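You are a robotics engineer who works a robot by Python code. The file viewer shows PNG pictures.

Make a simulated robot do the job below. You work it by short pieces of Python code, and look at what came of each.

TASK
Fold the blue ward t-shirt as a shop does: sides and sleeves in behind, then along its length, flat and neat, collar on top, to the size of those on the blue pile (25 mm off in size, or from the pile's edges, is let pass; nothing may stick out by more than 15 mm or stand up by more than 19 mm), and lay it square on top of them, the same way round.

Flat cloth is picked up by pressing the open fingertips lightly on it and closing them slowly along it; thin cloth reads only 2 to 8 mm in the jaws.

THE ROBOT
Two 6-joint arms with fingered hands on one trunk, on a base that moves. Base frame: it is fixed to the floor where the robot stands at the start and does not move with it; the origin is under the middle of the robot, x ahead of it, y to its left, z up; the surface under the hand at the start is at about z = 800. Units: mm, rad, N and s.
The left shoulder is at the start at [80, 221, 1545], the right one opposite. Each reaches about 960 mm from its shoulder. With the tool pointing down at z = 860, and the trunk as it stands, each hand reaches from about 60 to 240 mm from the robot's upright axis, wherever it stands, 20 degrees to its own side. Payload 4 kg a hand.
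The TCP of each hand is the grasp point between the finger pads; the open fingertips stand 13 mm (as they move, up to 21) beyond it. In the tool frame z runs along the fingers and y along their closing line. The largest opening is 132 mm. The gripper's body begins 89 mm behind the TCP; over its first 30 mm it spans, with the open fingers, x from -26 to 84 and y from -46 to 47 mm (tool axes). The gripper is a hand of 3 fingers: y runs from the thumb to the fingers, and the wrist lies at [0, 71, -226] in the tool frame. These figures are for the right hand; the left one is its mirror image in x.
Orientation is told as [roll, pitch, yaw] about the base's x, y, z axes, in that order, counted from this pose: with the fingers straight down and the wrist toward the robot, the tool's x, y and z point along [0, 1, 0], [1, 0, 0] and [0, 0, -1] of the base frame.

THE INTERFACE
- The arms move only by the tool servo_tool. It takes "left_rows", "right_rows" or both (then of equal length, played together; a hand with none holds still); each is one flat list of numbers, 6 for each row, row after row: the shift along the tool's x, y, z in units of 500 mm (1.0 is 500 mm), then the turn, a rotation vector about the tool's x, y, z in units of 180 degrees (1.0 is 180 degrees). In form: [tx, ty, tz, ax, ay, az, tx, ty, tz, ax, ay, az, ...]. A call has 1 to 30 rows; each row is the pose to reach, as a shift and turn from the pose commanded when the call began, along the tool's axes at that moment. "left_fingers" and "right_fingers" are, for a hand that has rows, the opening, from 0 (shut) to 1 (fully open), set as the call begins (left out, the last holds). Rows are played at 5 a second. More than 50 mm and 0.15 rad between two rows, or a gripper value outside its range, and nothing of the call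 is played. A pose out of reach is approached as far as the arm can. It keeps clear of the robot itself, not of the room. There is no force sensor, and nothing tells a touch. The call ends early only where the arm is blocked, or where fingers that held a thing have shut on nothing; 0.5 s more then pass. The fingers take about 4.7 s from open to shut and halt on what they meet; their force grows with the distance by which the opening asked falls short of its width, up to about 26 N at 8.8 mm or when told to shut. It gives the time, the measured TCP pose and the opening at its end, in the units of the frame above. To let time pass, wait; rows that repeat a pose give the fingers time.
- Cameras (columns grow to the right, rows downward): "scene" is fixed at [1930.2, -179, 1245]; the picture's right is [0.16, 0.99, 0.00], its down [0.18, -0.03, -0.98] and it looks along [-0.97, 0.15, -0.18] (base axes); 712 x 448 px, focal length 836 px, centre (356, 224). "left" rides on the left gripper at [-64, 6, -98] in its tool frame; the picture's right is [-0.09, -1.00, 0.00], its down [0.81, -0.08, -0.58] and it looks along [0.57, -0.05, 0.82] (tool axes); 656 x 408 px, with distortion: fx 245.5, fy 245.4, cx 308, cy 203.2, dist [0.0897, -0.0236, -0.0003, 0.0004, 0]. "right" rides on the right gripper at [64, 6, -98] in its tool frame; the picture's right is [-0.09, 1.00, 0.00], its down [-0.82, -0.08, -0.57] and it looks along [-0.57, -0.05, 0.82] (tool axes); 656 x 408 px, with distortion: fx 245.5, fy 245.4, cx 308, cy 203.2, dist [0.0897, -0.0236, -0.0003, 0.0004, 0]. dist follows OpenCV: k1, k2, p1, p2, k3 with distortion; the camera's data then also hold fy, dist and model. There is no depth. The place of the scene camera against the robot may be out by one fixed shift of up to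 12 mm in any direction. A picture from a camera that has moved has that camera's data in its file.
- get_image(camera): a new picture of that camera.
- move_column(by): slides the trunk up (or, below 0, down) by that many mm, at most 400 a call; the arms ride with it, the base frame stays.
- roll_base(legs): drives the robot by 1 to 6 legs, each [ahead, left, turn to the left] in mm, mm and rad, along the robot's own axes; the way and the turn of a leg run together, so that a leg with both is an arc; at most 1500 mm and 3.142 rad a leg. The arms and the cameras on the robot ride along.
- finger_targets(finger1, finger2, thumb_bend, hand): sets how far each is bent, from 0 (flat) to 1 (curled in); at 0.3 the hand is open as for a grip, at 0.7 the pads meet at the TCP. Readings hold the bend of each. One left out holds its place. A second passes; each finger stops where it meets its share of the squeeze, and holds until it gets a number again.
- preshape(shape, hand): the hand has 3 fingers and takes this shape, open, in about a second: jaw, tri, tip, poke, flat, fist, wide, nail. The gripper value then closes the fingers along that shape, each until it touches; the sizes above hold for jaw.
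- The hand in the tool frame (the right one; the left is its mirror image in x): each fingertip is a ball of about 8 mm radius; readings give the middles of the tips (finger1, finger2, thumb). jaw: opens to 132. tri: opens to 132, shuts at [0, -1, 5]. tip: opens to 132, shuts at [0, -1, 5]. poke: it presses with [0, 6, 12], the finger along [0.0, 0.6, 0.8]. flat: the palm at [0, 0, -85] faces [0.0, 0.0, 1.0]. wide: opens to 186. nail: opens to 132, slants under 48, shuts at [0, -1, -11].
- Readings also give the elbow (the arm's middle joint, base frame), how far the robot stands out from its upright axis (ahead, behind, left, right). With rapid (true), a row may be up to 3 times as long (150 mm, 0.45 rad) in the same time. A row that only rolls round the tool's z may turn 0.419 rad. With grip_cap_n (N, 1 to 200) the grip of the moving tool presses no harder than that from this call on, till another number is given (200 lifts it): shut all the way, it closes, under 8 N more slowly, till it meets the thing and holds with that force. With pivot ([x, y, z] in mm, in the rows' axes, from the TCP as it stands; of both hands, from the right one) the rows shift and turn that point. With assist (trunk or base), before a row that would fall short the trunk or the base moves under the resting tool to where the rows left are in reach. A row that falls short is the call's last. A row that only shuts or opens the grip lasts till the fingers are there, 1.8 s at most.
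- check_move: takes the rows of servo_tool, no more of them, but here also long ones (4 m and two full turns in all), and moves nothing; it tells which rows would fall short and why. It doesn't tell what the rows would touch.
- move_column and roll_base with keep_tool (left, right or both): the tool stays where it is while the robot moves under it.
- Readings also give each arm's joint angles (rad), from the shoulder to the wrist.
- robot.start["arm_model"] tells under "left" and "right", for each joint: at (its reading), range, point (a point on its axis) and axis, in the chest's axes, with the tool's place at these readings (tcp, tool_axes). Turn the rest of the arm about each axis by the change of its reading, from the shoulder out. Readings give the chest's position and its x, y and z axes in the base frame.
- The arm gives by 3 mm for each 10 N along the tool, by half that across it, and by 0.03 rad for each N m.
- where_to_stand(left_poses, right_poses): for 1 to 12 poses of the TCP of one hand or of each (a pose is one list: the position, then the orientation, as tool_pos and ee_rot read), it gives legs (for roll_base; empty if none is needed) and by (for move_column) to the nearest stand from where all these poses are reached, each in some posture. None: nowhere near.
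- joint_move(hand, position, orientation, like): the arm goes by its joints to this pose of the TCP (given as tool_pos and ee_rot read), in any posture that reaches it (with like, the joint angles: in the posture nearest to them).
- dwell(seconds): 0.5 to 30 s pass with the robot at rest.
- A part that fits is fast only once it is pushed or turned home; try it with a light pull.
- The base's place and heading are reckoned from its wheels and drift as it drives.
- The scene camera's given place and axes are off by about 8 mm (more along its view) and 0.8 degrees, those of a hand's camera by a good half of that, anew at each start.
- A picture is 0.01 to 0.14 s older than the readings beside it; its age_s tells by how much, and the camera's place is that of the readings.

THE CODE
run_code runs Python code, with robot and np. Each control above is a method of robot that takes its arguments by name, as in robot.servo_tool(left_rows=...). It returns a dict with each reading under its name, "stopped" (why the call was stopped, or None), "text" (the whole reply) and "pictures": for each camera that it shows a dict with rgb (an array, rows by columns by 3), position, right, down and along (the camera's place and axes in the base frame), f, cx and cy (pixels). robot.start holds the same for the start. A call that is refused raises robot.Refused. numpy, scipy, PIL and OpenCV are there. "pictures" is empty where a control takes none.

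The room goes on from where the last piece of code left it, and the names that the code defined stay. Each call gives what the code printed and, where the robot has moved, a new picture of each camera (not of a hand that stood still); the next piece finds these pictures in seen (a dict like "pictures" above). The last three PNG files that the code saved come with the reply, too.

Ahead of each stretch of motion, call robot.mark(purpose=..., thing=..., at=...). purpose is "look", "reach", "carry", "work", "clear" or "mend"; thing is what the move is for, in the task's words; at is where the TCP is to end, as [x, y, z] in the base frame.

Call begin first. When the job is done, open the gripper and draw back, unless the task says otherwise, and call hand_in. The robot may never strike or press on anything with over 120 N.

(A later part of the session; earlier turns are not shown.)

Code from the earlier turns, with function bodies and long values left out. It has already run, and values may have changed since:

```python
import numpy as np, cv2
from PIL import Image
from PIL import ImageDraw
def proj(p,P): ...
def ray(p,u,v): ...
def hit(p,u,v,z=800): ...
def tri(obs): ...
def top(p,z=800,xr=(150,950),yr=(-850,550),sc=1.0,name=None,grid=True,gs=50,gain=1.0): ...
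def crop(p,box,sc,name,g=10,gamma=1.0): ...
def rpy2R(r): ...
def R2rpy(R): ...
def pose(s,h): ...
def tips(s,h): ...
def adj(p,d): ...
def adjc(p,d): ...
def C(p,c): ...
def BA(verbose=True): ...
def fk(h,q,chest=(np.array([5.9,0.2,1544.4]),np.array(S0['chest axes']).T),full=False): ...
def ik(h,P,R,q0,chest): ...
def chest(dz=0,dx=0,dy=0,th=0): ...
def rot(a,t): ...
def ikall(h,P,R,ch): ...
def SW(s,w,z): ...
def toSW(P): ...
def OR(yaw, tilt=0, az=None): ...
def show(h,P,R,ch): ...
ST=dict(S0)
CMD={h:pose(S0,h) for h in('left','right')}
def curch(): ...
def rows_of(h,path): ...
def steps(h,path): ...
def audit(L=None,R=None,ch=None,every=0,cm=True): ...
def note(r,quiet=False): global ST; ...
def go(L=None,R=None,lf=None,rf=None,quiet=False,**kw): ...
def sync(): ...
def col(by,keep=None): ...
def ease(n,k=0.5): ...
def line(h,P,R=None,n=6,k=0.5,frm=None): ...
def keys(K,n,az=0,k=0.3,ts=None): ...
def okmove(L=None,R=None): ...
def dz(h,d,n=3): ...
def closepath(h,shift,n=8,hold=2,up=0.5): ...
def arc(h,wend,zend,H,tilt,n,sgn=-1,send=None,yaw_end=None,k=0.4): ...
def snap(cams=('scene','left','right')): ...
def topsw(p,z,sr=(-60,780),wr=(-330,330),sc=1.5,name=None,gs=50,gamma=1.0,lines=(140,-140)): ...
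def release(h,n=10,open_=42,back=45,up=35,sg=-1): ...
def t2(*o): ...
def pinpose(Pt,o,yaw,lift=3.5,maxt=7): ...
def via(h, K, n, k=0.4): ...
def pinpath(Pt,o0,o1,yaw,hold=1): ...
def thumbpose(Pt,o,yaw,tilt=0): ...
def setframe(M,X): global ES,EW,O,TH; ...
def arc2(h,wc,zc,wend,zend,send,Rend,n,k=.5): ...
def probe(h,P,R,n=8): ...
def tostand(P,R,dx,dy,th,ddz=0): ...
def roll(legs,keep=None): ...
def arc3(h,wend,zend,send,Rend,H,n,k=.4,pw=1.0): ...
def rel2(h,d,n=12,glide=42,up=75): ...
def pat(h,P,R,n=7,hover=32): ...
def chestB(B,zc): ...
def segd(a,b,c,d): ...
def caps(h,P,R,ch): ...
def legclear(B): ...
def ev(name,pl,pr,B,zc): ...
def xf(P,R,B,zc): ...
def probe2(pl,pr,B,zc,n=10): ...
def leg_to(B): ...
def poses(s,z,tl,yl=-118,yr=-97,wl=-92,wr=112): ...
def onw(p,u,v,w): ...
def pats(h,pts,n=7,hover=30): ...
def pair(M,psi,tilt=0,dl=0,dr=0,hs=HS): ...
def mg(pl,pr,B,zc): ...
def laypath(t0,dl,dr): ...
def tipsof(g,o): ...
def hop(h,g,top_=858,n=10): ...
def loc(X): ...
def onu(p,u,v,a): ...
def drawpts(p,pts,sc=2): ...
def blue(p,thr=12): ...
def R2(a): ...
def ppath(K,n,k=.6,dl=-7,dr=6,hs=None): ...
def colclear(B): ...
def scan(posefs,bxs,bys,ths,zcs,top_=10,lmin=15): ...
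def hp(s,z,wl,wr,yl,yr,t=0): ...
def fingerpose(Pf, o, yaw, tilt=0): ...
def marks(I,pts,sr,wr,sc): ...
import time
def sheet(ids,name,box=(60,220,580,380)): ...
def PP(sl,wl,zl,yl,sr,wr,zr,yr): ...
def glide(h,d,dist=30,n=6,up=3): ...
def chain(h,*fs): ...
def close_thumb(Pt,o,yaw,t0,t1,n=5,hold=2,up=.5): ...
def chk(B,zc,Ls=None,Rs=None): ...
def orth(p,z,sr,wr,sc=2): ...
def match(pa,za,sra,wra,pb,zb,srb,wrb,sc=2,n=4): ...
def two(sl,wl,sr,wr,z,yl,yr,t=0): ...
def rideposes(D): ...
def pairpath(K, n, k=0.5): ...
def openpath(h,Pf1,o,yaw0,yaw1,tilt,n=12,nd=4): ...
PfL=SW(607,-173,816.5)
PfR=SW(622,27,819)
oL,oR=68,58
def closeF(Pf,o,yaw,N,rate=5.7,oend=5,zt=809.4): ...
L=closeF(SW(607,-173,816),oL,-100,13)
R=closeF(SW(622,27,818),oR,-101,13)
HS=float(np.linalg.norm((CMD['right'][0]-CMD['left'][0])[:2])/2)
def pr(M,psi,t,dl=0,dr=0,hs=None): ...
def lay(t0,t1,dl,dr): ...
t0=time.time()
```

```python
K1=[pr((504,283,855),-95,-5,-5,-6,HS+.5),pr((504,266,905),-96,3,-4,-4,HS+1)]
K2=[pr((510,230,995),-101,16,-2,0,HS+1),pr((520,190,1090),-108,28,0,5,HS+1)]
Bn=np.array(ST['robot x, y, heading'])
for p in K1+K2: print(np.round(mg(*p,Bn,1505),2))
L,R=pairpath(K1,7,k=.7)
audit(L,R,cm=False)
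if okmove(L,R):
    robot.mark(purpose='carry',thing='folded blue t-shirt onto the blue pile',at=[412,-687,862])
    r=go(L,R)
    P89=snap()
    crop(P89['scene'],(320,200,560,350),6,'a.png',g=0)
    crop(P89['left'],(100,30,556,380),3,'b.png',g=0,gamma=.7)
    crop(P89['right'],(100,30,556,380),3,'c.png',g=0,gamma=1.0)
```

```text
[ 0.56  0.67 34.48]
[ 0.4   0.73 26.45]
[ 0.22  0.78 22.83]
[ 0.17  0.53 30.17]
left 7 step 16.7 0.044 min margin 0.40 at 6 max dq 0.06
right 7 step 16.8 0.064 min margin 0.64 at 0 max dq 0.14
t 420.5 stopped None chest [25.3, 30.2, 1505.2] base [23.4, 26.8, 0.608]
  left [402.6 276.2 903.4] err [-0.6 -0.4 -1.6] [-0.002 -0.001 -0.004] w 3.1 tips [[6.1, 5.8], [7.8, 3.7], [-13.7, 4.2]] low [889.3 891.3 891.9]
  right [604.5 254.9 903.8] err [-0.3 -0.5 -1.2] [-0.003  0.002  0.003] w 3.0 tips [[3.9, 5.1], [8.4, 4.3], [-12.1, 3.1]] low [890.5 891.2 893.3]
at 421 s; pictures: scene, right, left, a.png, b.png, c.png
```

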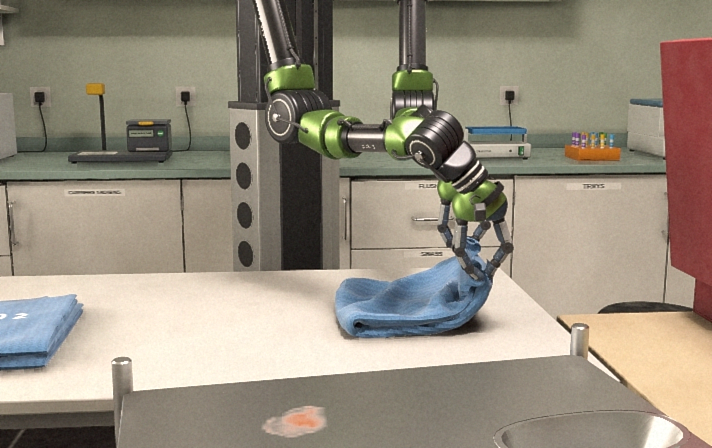

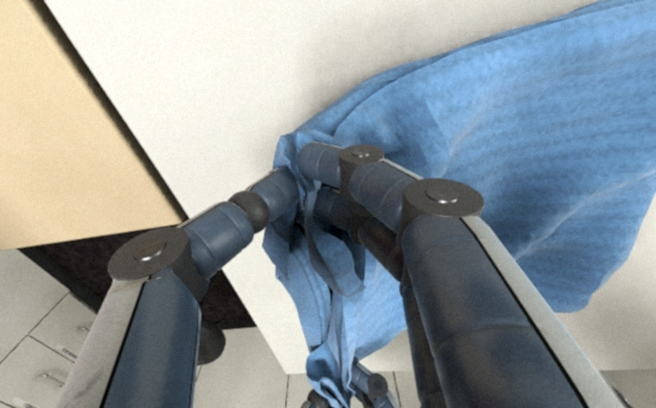

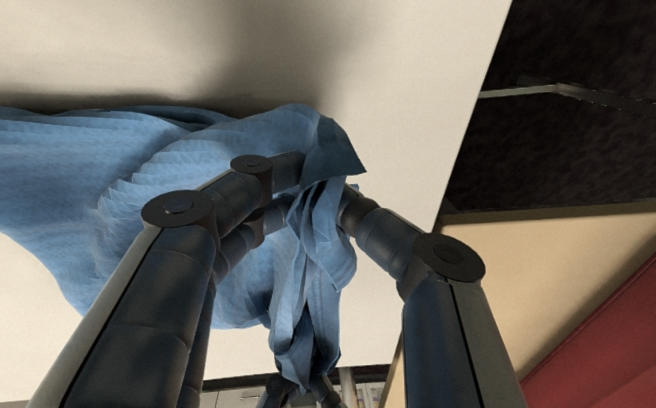

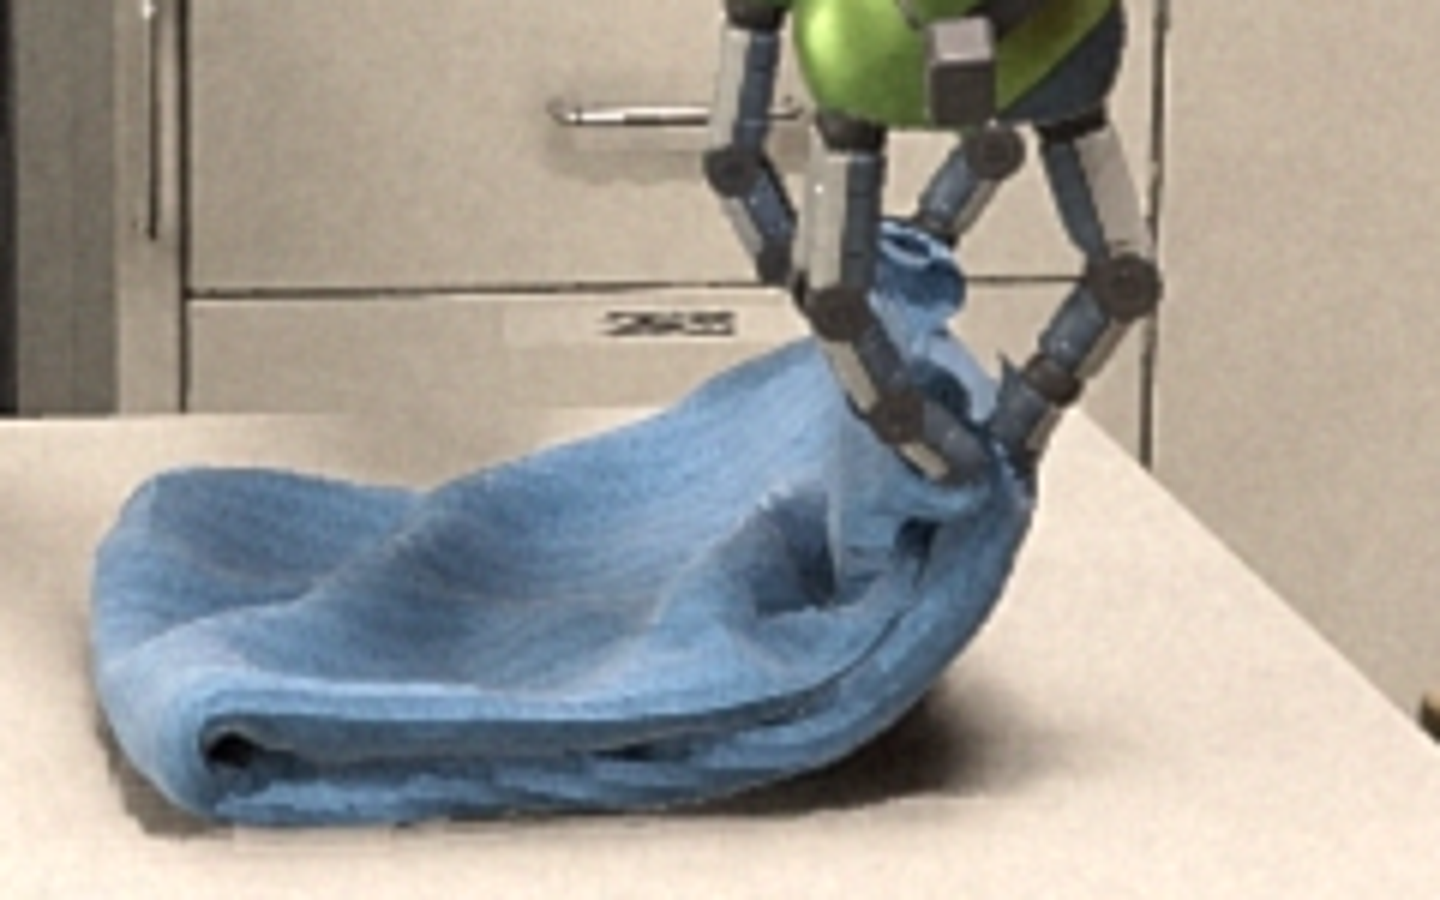

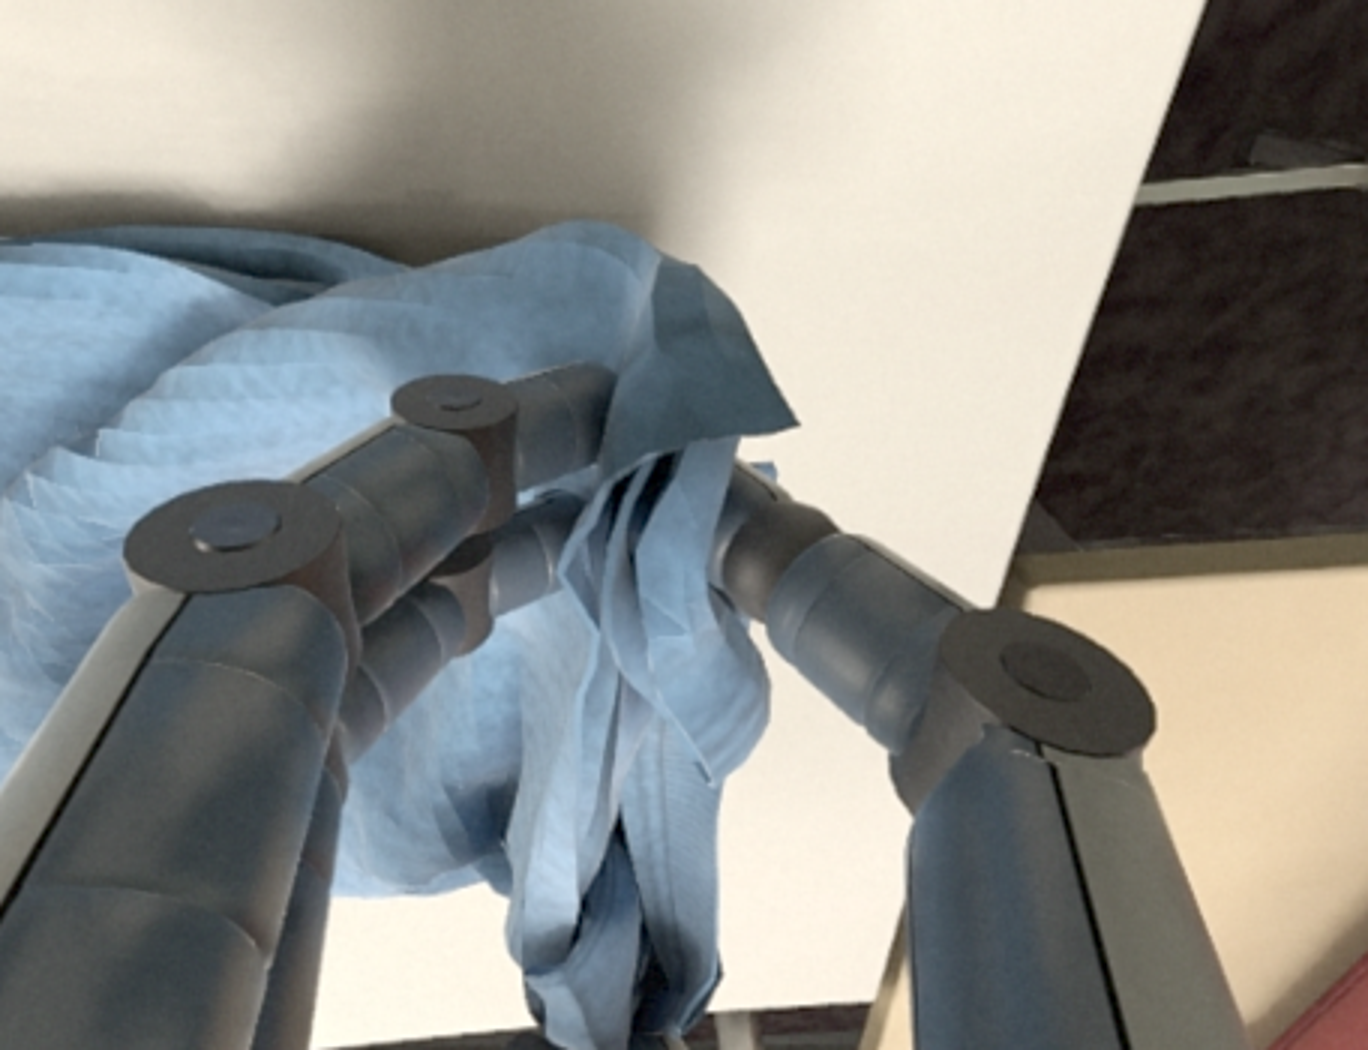

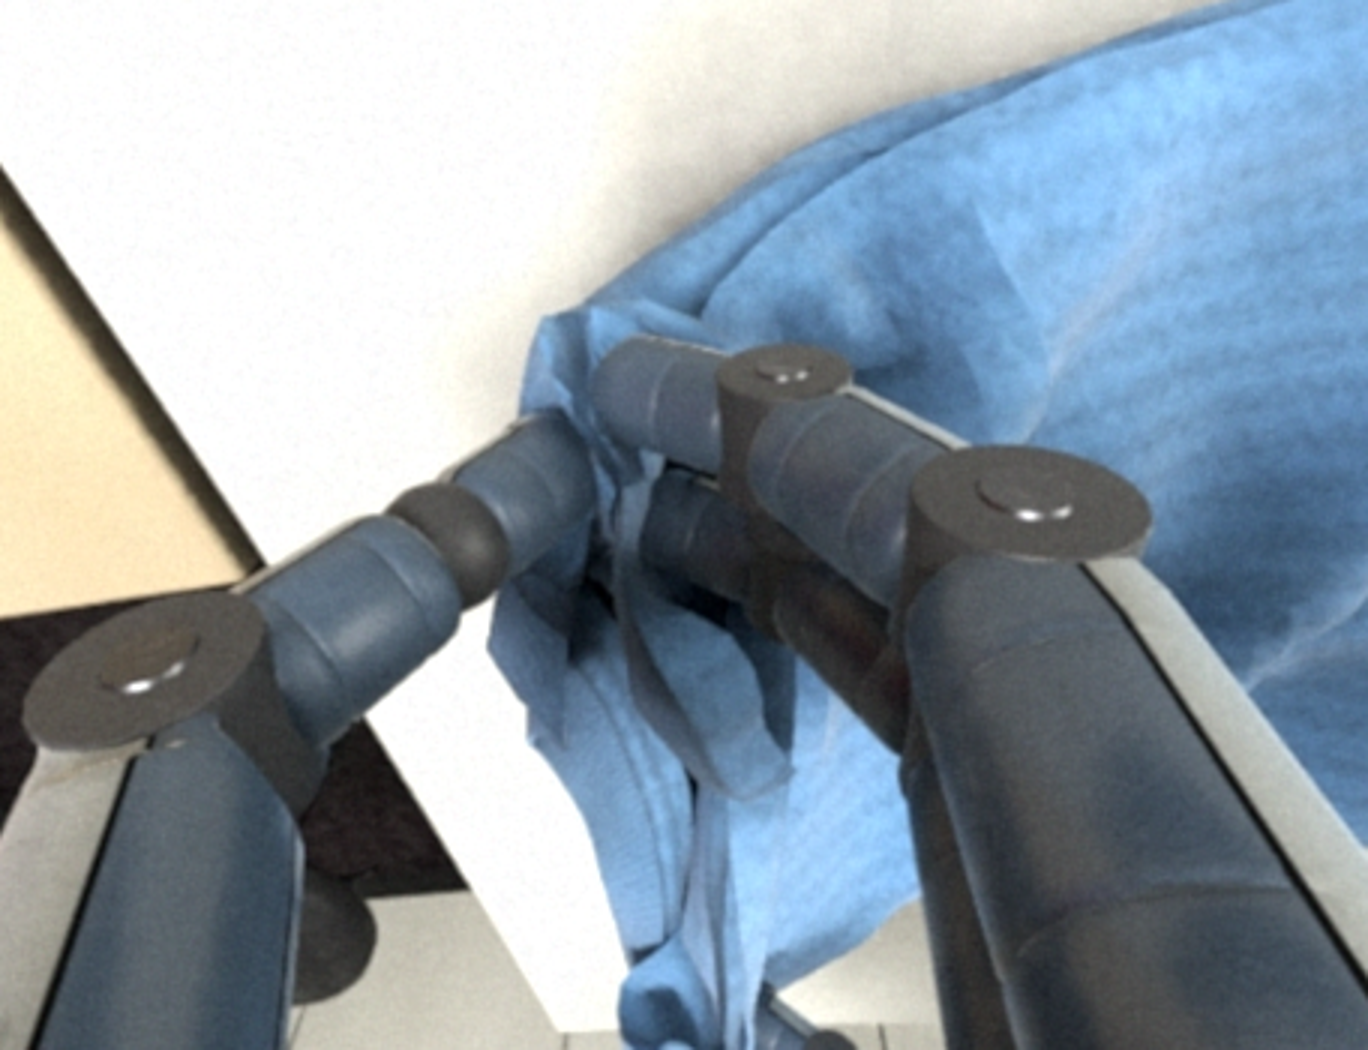

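```python
L,R=pairpath(K2,14,k=.6)
audit(L,R,cm=False)
if okmove(L,R):
    r=go(L,R)
    r=col(62)
    P90=snap()
    crop(P90['scene'],(280,60,560,360),4,'a.png',g=20)
```

```text
left 14 step 17.9 0.044 min margin 0.17 at 13 max dq 0.05
right 14 step 19.3 0.042 min margin 0.53 at 13 max dq 0.06
t 424.9 stopped None chest [25.4, 29.4, 1505.2] base [23.4, 26.8, 0.608]
  left [ 423.6  221.2 1088.7] err [ 0.  -0.1 -1.3] [ 0.002  0.002 -0.001] w 3.2 tips [[4.7, 6.1], [7.8, 3.7], [-13.7, 4.2]] low [1073.1 1073.7 1083.4]
  right [ 617.   159.  1088.9] err [ 0.6  0.3 -1.1] [0.    0.008 0.007] w 3.2 tips [[3.0, 5.7], [7.2, 3.7], [-11.5, 3.5]] low [1074.9 1073.9 1083.2]
t 426.2 stopped None chest [25.3, 29.4, 1567.1] base [23.4, 26.8, 0.608]
  left [ 423.4  220.7 1149.7] err [0. 0. 0.] [0. 0. 0.] w 3.2 tips [[4.7, 6.1], [7.8, 3.7], [-13.7, 4.2]] low [1134.1 1134.7 1144.4]
  right [ 617.3  159.  1150.9] err [0. 0. 0.] [0. 0. 0.] w 3.2 tips [[3.0, 5.7], [7.2, 3.7], [-11.5, 3.5]] low [1137.  1135.8 1145.2]
at 428 s; pictures: scene, right, left, a.png
```

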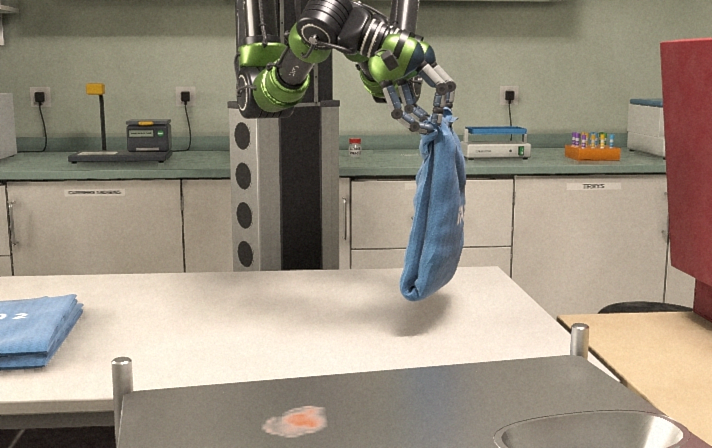

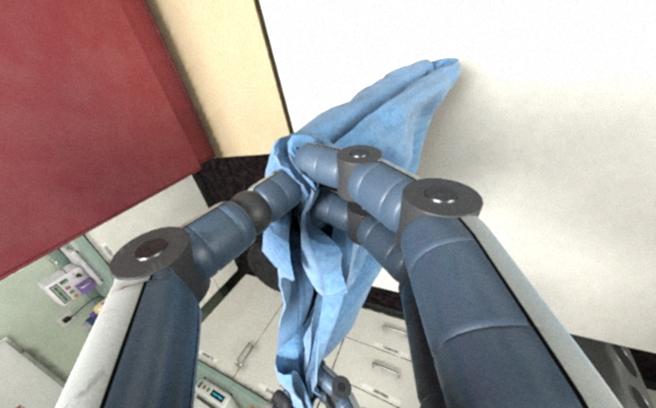

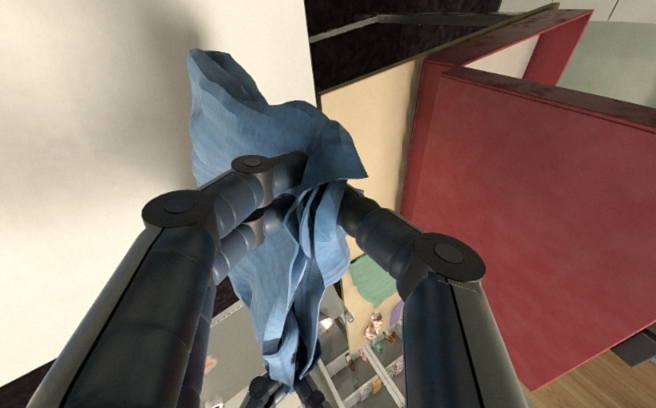

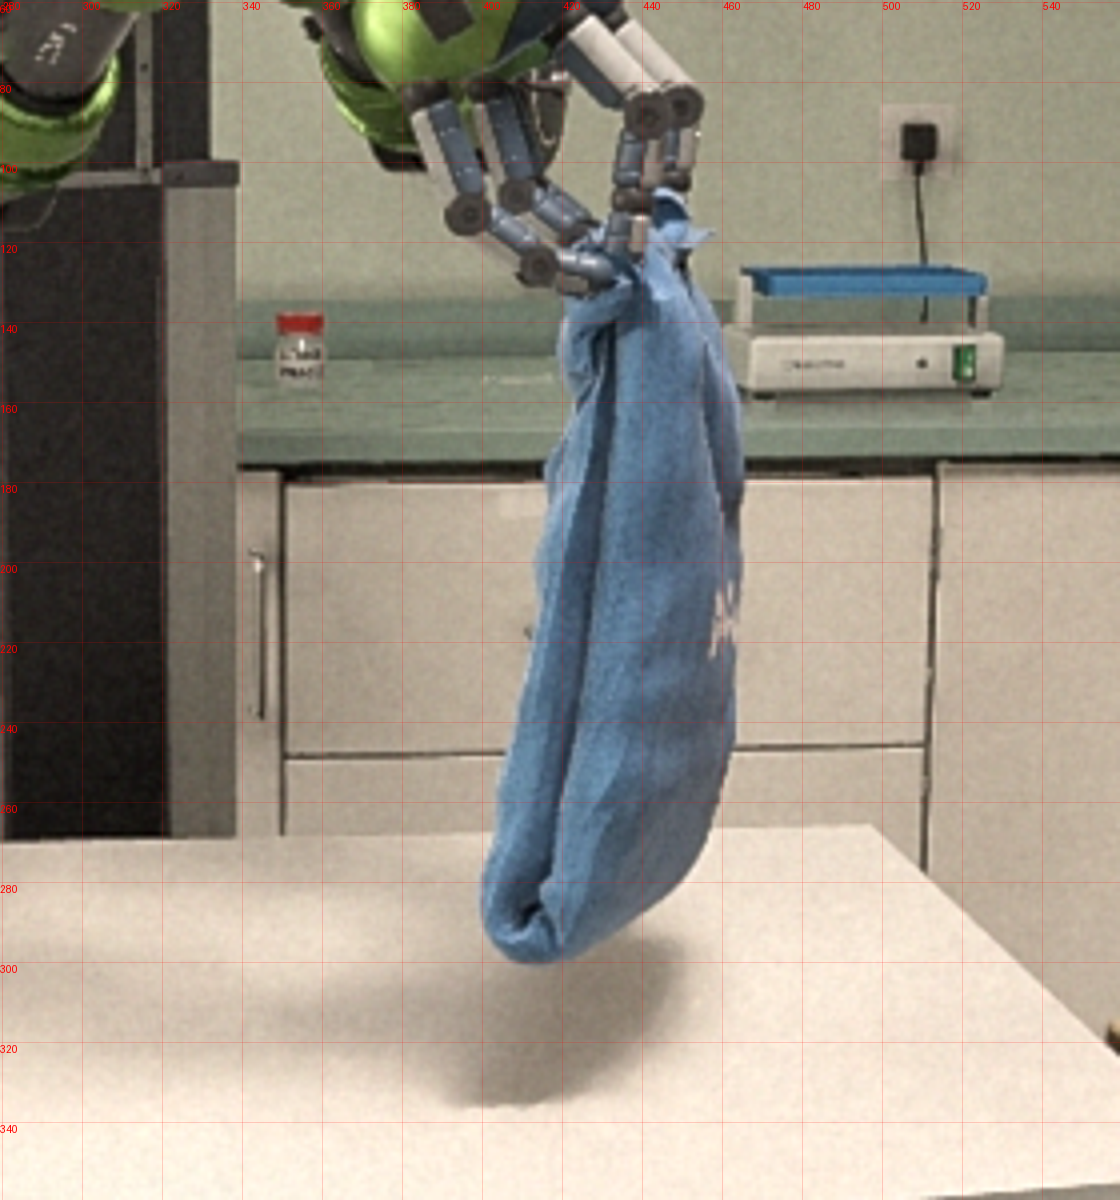

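```python
B9=np.array([-35,-270,np.radians(-22)])
lg=leg_to(B9);print(lg)
b0=np.array(ST['robot x, y, heading']);M0=(CMD['left'][0]+CMD['right'][0])/2;rel=R2(-b0[2])@(M0[:2]-b0[:2])
for t in np.linspace(0,1,6):
    th=lg[2]*t;V=np.eye(2)*t if abs(th)<1e-6 else np.array([[np.sin(th),-(1-np.cos(th))],[1-np.cos(th),np.sin(th)]])/lg[2]
    b=np.array([*(b0[:2]+R2(b0[2])@V@np.array(lg[:2])),b0[2]+th]);print(b.round(2),legclear(b),round(colclear(b)),(b[:2]+R2(b[2])@rel).round())
print(hit(C(P90['scene'],'scene'),413,300,865))
```

```text
[-95.06005882192204, -300.58544096929813, -0.9919724354387525]
[23.4  26.8   0.61] [376.  49.] 109 [520. 190.]
[ 36.06 -34.86   0.41] [338.  73.] 120 [555.  27.]
[ 36.32 -97.81   0.21] [295. 137.] 143 [ 558. -139.]
[  24.17 -159.57    0.01] [224. 220.] 177 [ 527. -303.]
[   0.08 -217.73   -0.19] [141. 308.] 193 [ 465. -458.]
[ -35.   -270.     -0.38] [ 89. 379.] 198 [ 373. -597.]
[642.721 118.786 865.   ]
at 428 s; pictures: none, as the robot has not moved
```

```python
r=roll([lg])
P91=snap()
crop(P91['scene'],(0,40,300,400),3,'a.png',g=20)
def topxy(p,z,name,xr=(280,820),yr=(-800,-380),sc=2,gamma=1.0,gs=50):
    I=top(p,z,xr=xr,yr=yr,sc=sc,grid=False)
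    a=np.array(I)
    if gamma!=1: a=(255*(a/255.)**gamma).astype(np.uint8)
    I=Image.fromarray(a);d=ImageDraw.Draw(I,'RGBA')
    for x in range(int(np.ceil(xr[0]/gs)*gs),xr[1],gs):
        y=(xr[1]-x)*sc;d.line([(0,y),(I.width,y)],fill=(255,0,0,60));d.text((2,y+1),str(x),fill=(255,0,0,255))
    for y in range(int(np.ceil(yr[0]/gs)*gs),yr[1],gs):
        c=(yr[1]-y)*sc;d.line([(c,0),(c,I.height)],fill=(255,0,0,60));d.text((c+2,2),str(y),fill=(255,0,0,255))
    if name: I.save(name)
    return I
topxy(C(P91['left'],'left'),828,'b.png',gamma=.8);topxy(C(P91['right'],'right'),828,'c.png',gamma=1.1)
```

```text
t 433.1 stopped None chest [-36.0, -265.0, 1566.8] base [-36.4, -261.2, -0.371]
  left [ 344.8 -488.5 1150.5] err [0. 0. 0.] [0. 0. 0.] w 2.9 tips [[4.7, 6.1], [7.8, 3.7], [-12.2, 3.8]] low [1134.9 1135.5 1144.9]
  right [ 401.7 -683.7 1151.1] err [0. 0. 0.] [0. 0. 0.] w 3.0 tips [[3.0, 5.7], [5.9, 4.4], [-10.1, 3.4]] low [1137.1 1136.  1144.8]
at 434 s; pictures: scene, right, left, a.png, b.png, c.png
```

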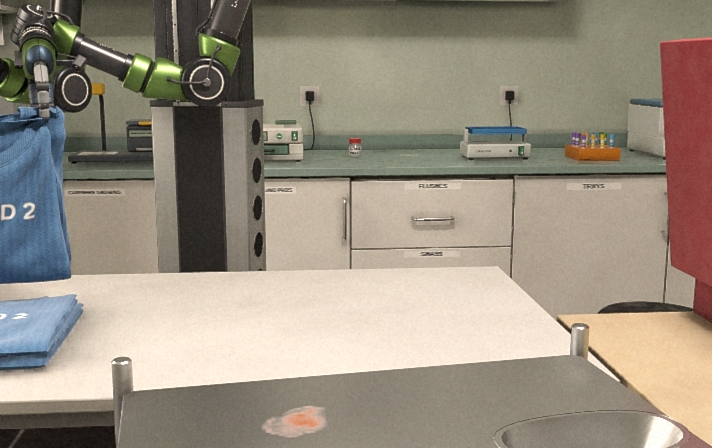

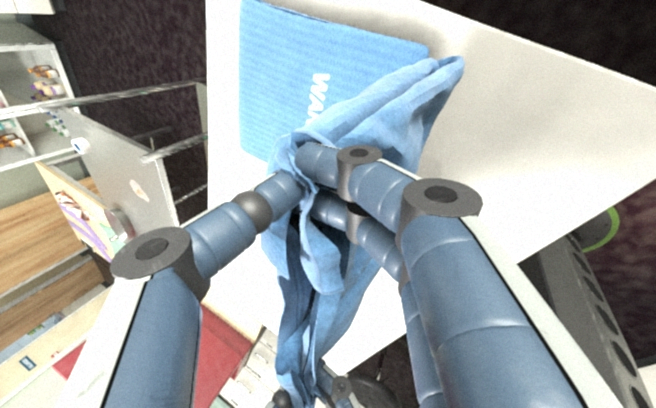

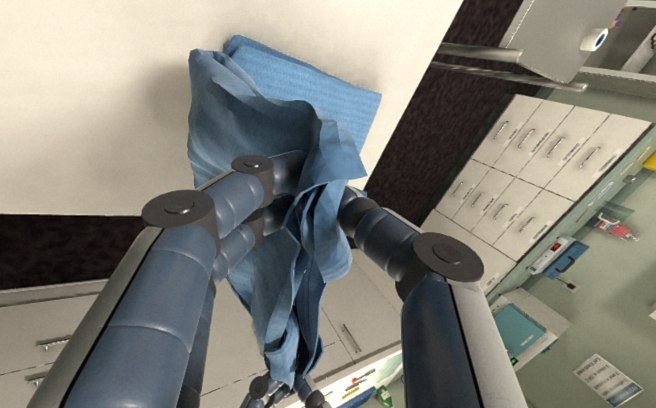

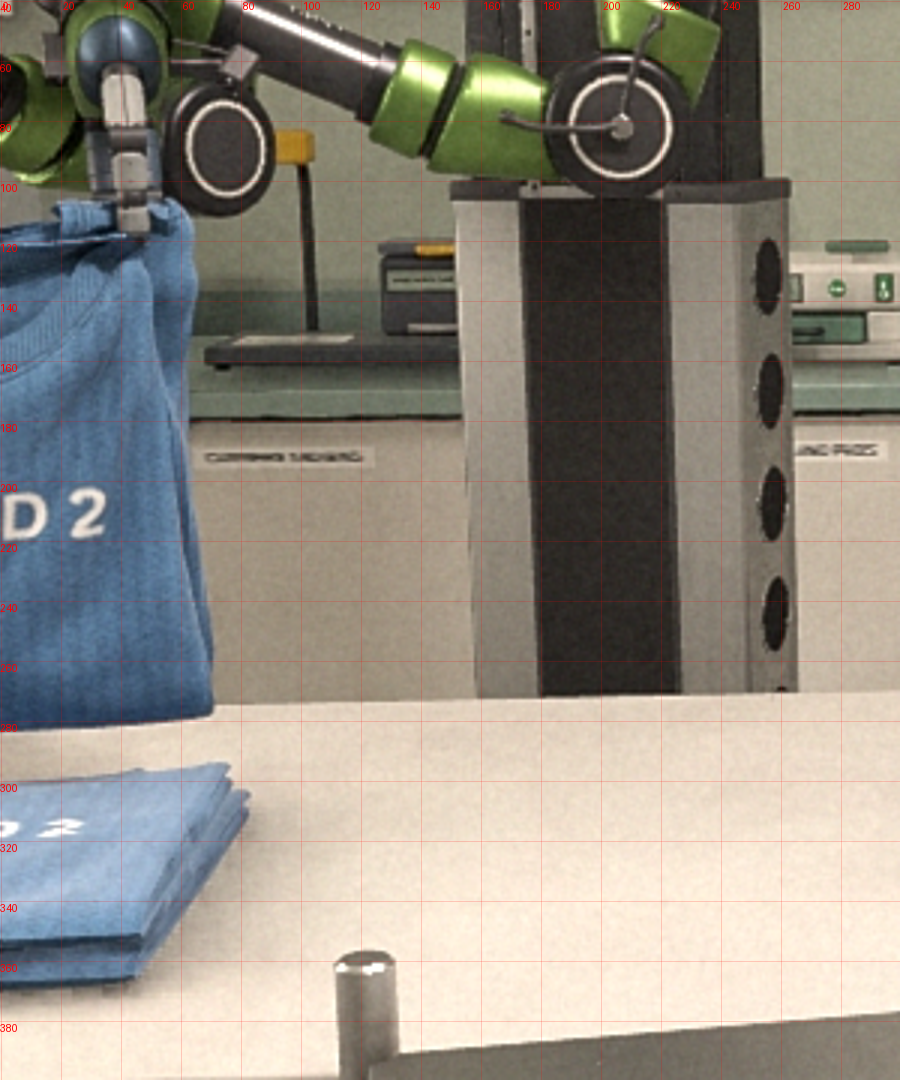

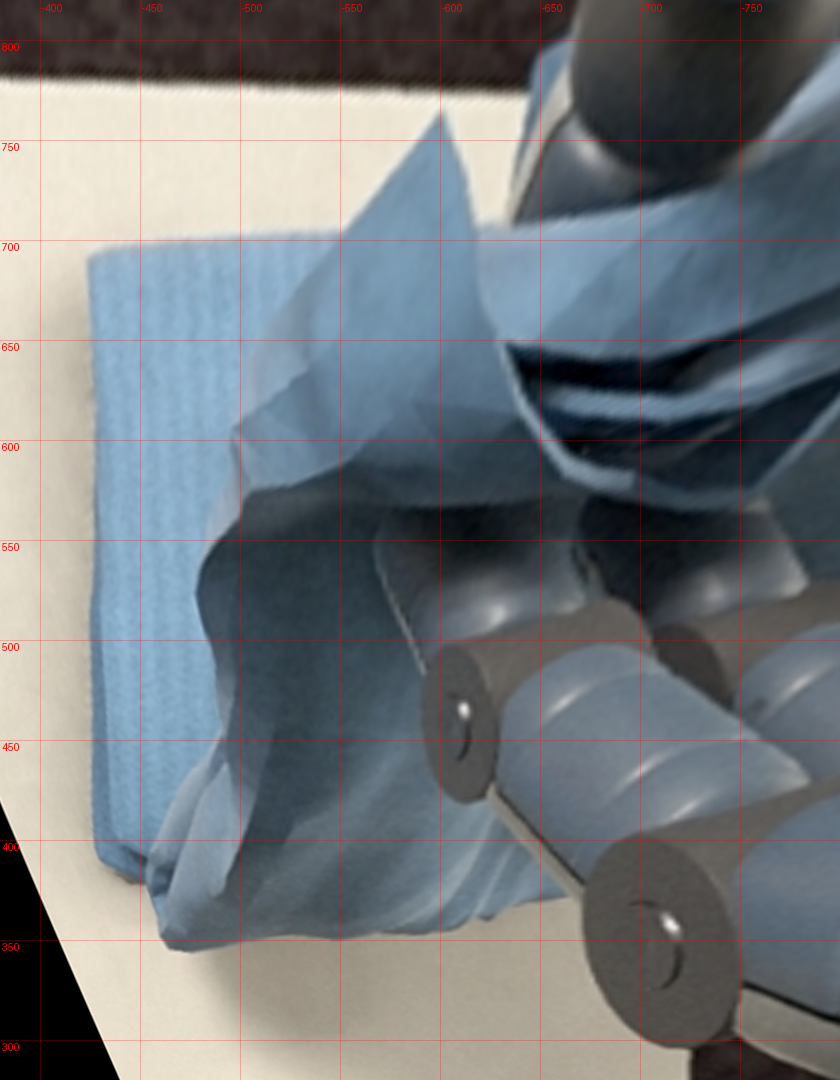

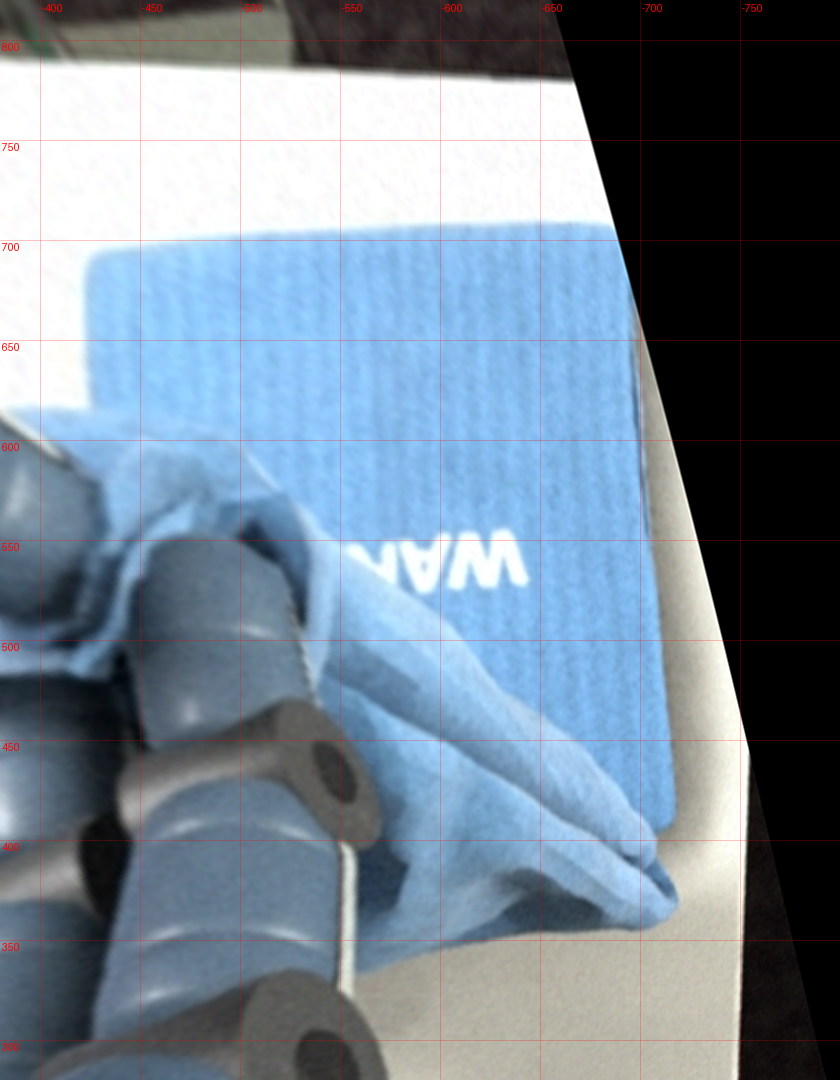

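```python
hs=HS+1
KA=[pr((560,-566,1156),-166,31,0,5,hs),pr((725,-555,1148),-168,34,0,5,hs),pr((750,-554,1120),-168,34,0,5,hs)]
KB=[pr((742,-554,1108),-168,34,0,5,hs),pr((695,-557,1103),-170,33,0,5,hs),pr((635,-560,1078),-173,32,1,5,hs),pr((575,-563,1030),-175,31,1,5,hs),pr((525,-566,980),-176,30,1,5,hs),pr((485,-568,930),-176,29,1,5,hs),pr((456,-570,888),-176,28,1,5,hs)]
Bn=np.array(ST['robot x, y, heading']);zc=ST['chest position'][2]
print(np.array([mg(*p,Bn,zc) for p in KA+KB+[pr((423,-572,860),-176,27,1,5,hs),pr((340,-576,875),-176,27,1,5,hs)]]).T.round(2))
L,R=pairpath(KA,18,k=.8)
audit(L,R,cm=False)
if okmove(L,R):
    r=go(L,R)
    P92=snap()
    crop(P92['scene'],(0,80,200,400),3,'a.png',g=20)
    topxy(C(P92['left'],'left'),828,'b.png',gamma=.8);topxy(C(P92['right'],'right'),828,'c.png',gamma=1.1)
```

```text
[[  0.56   0.91  -9.    -9.     0.94   0.91   0.9    0.87   0.85   0.84   0.81   0.61]
 [  0.76   0.73  -9.    -9.     0.84   0.9    0.95   1.09   1.23   1.13   1.1    1.01]
 [ 55.45  67.68 -99.   -99.    70.22  71.75  71.41  69.14  66.07  64.52  61.77  41.17]]
left 18 step 32.7 0.012 min margin 0.18 at 0 max dq 0.08
right 18 step 31.1 0.012 min margin -9.00 at 16 max dq 0.18
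right hand would fall short: row 18 (row 18: the arm is stretched; short by 8.0 mm and 0.0 rad; the last pose is in reach with the trunk moved by -50.0 mm; with assist the robot looks for a place from which the rows are in reach)
left fingertips at the last pose, as now bent (base frame): [[726.0, -442.0, 1113.0], [728.0, -467.0, 1113.0], [741.0, -451.0, 1124.0]]
right fingertips at the last pose, as now bent (base frame): [[775.0, -665.0, 1115.0], [766.0, -642.0, 1113.0], [781.0, -650.0, 1123.0]]
at 434 s; pictures: scene
```

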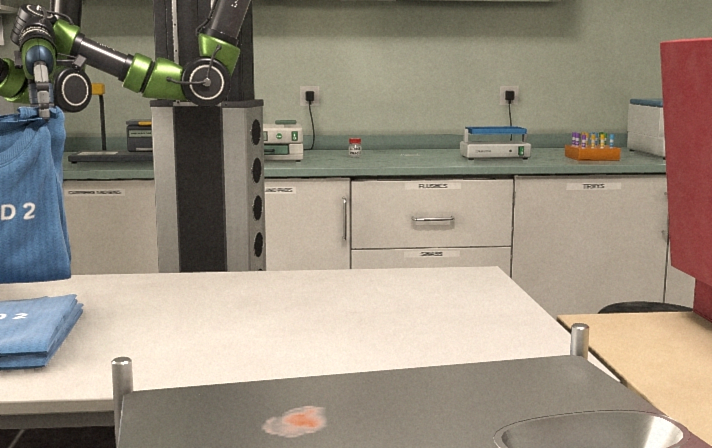

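```python
KA=[pr((560,-566,1156),-166,33,0,4,hs),pr((722,-555,1147),-169,40,0,3,hs),pr((742,-554,1122),-170,41,0,3,hs)]
KB=[pr((736,-554,1109),-170,41,0,3,hs),pr((695,-557,1103),-171,39,0,4,hs),pr((635,-560,1078),-173,36,1,5,hs),pr((575,-563,1030),-175,33,1,5,hs),pr((525,-566,980),-176,31,1,5,hs),pr((485,-568,930),-176,29,1,5,hs),pr((456,-570,888),-176,28,1,5,hs)]
print(np.array([mg(*p,Bn,zc) for p in KA+KB]).T.round(2))
L,R=pairpath(KA,18,k=.8)
audit(L,R,cm=False)
if okmove(L,R):
    r=go(L,R)
    P92=snap()
    crop(P92['scene'],(0,80,200,400),3,'a.png',g=20)
    topxy(C(P92['left'],'left'),828,'b.png',gamma=.8);topxy(C(P92['right'],'right'),828,'c.png',gamma=1.1)
```

```text
[[ 0.57  0.95  1.03  1.02  0.98  0.92  0.9   0.87  0.85  0.84]
 [ 0.77  0.82  0.55  0.54  0.88  1.03  1.01  1.12  1.23  1.13]
 [53.62 66.73 70.54 70.53 70.32 70.84 70.9  68.88 66.07 64.52]]
left 18 step 32.2 0.024 min margin 0.18 at 0 max dq 0.07
right 18 step 30.7 0.025 min margin 0.53 at 17 max dq 0.15
t 439.1 stopped None chest [-31.7, -264.1, 1566.8] base [-36.4, -261.2, -0.371]
  left [ 724.7 -453.9 1122. ] err [0.3 0.3 0. ] [-0.003  0.001  0.003] w 2.9 tips [[4.7, 6.1], [7.8, 3.7], [-12.2, 3.8]] low [1106.3 1106.1 1119.1]
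  right [ 762.5 -653.5 1120.2] err [ 2.9  0.3 -1.8] [-0.005  0.001  0.002] w 3.0 tips [[3.0, 5.7], [5.9, 4.4], [-10.1, 3.4]] low [1106.4 1104.6 1116.2]
at 440 s; pictures: scene, right, left, a.png, b.png, c.png
```

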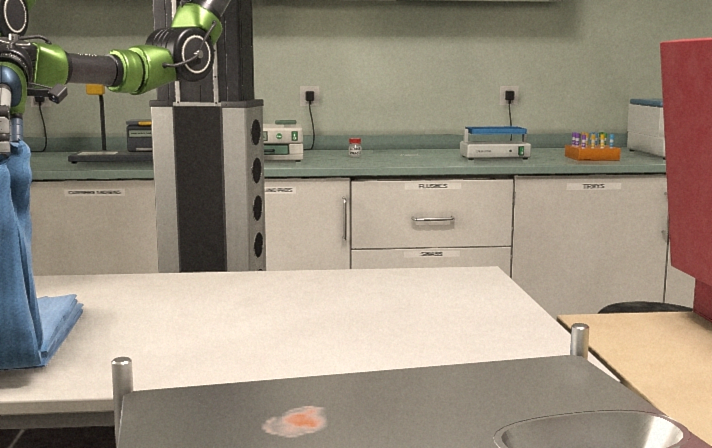

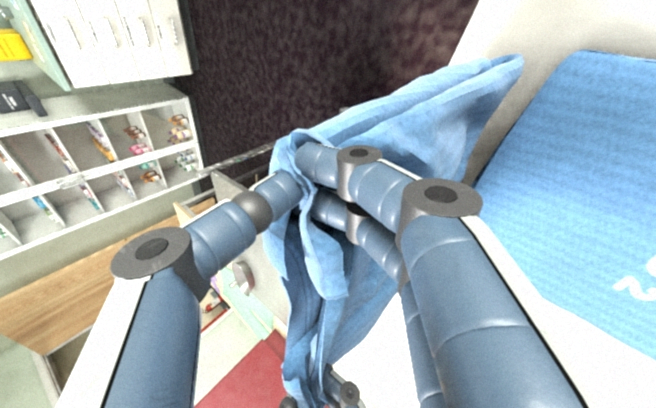

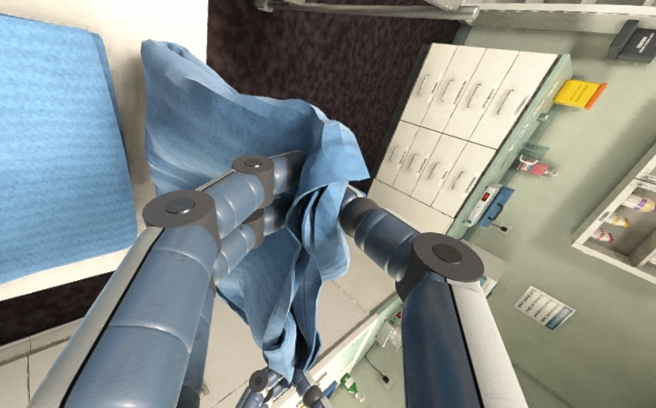

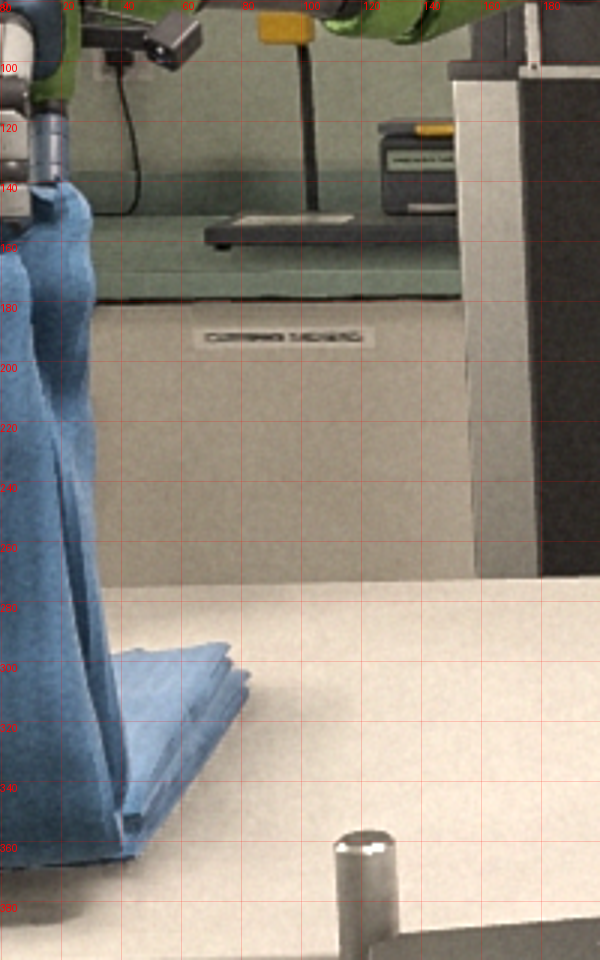

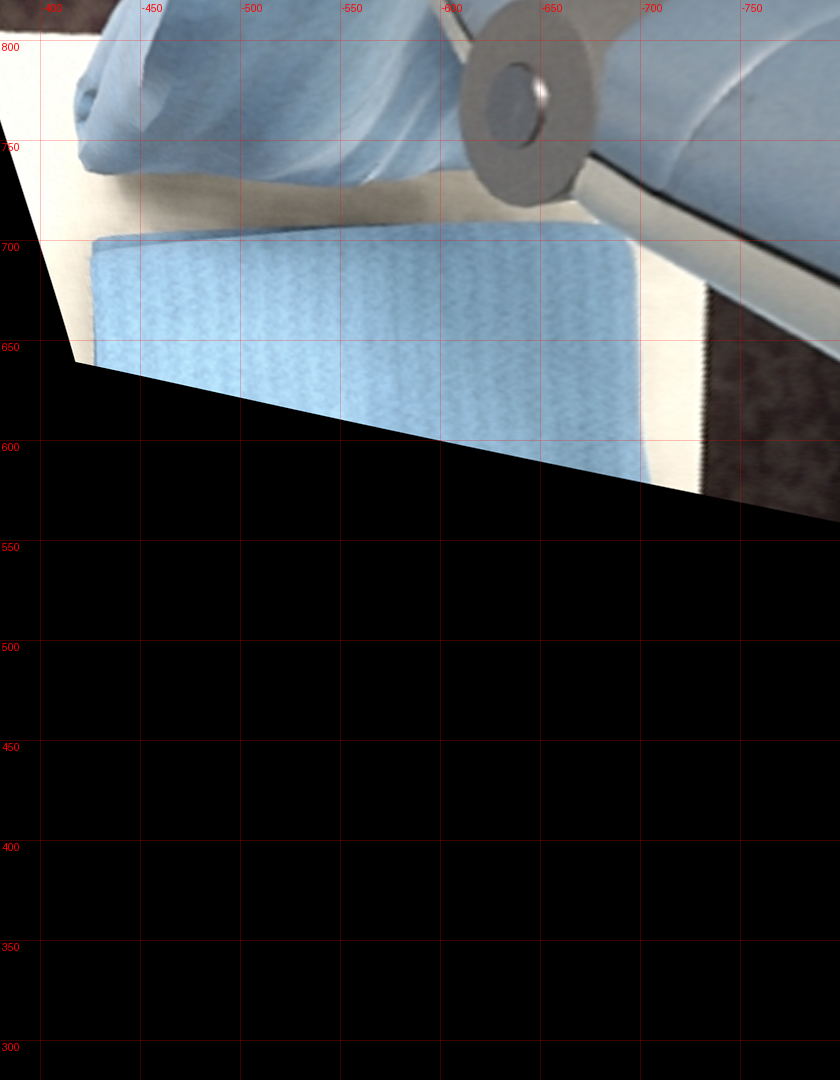

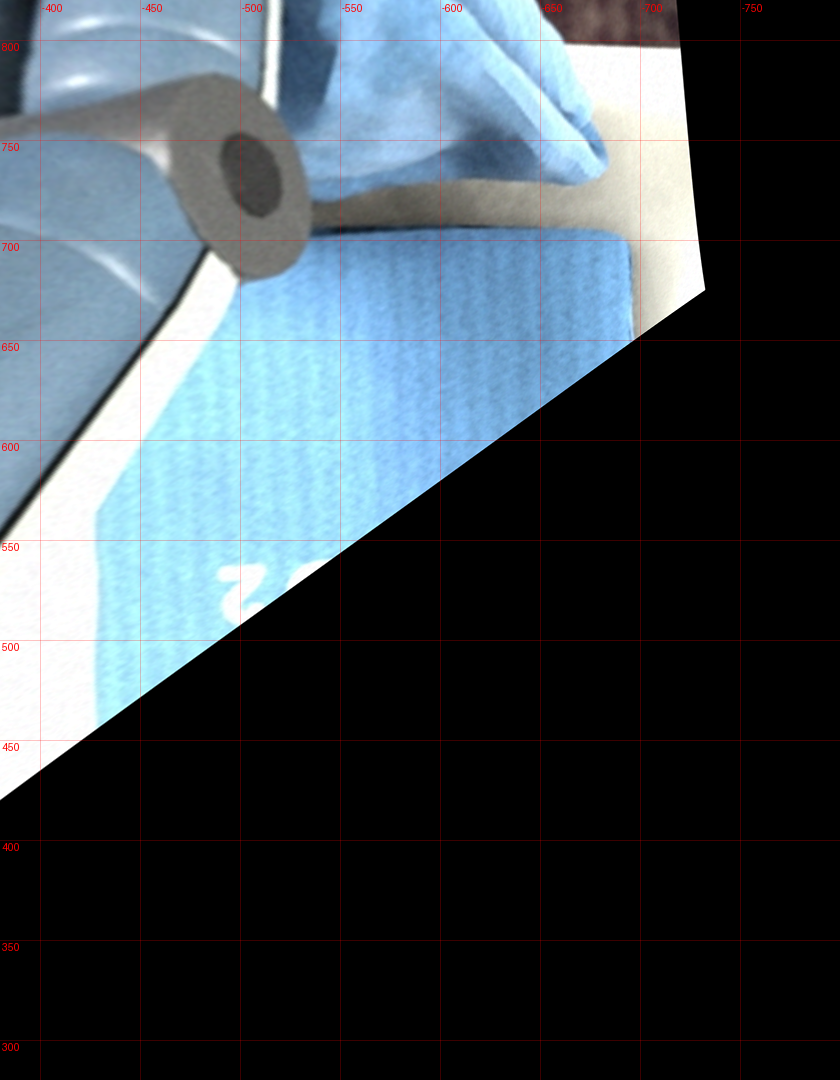

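```python
KB=[pr((725,-561,1109),-171,40,0,3,hs),pr((690,-564,1103),-172,39,0,4,hs),pr((635,-566,1078),-174,36,1,5,hs),pr((575,-568,1030),-175,33,1,5,hs),pr((525,-570,980),-176,31,1,5,hs)]
L,R=pairpath(KB,18,k=.5)
audit(L,R,cm=False)
if okmove(L,R):
    r=go(L,R)
    P93=snap()
    crop(P93['scene'],(0,180,160,400),5,'a.png',g=20)
    topxy(C(P93['left'],'left'),840,'b.png',gamma=.8);topxy(C(P93['right'],'right'),840,'c.png',gamma=1.1)
```

```text
left 18 step 18.1 0.017 min margin 0.87 at 17 max dq 0.05
right 18 step 19.1 0.017 min margin 0.61 at 0 max dq 0.10
t 443.8 stopped None chest [-34.2, -263.6, 1566.8] base [-36.4, -261.2, -0.371]
  left [ 518.6 -468.7  980.4] err [0.7 0.2 0.4] [ 0.001 -0.002 -0.001] w 2.9 tips [[4.7, 6.1], [7.8, 3.7], [-12.2, 3.8]] low [964.7 965.3 975.4]
  right [ 532.6 -669.9  979.8] err [ 0.5  1.2 -0.2] [-0.005 -0.001  0.002] w 3.0 tips [[3.0, 5.7], [5.9, 4.4], [-10.1, 3.4]] low [966.  964.4 974.1]
at 445 s; pictures: scene, right, left, a.png, b.png, c.png
```

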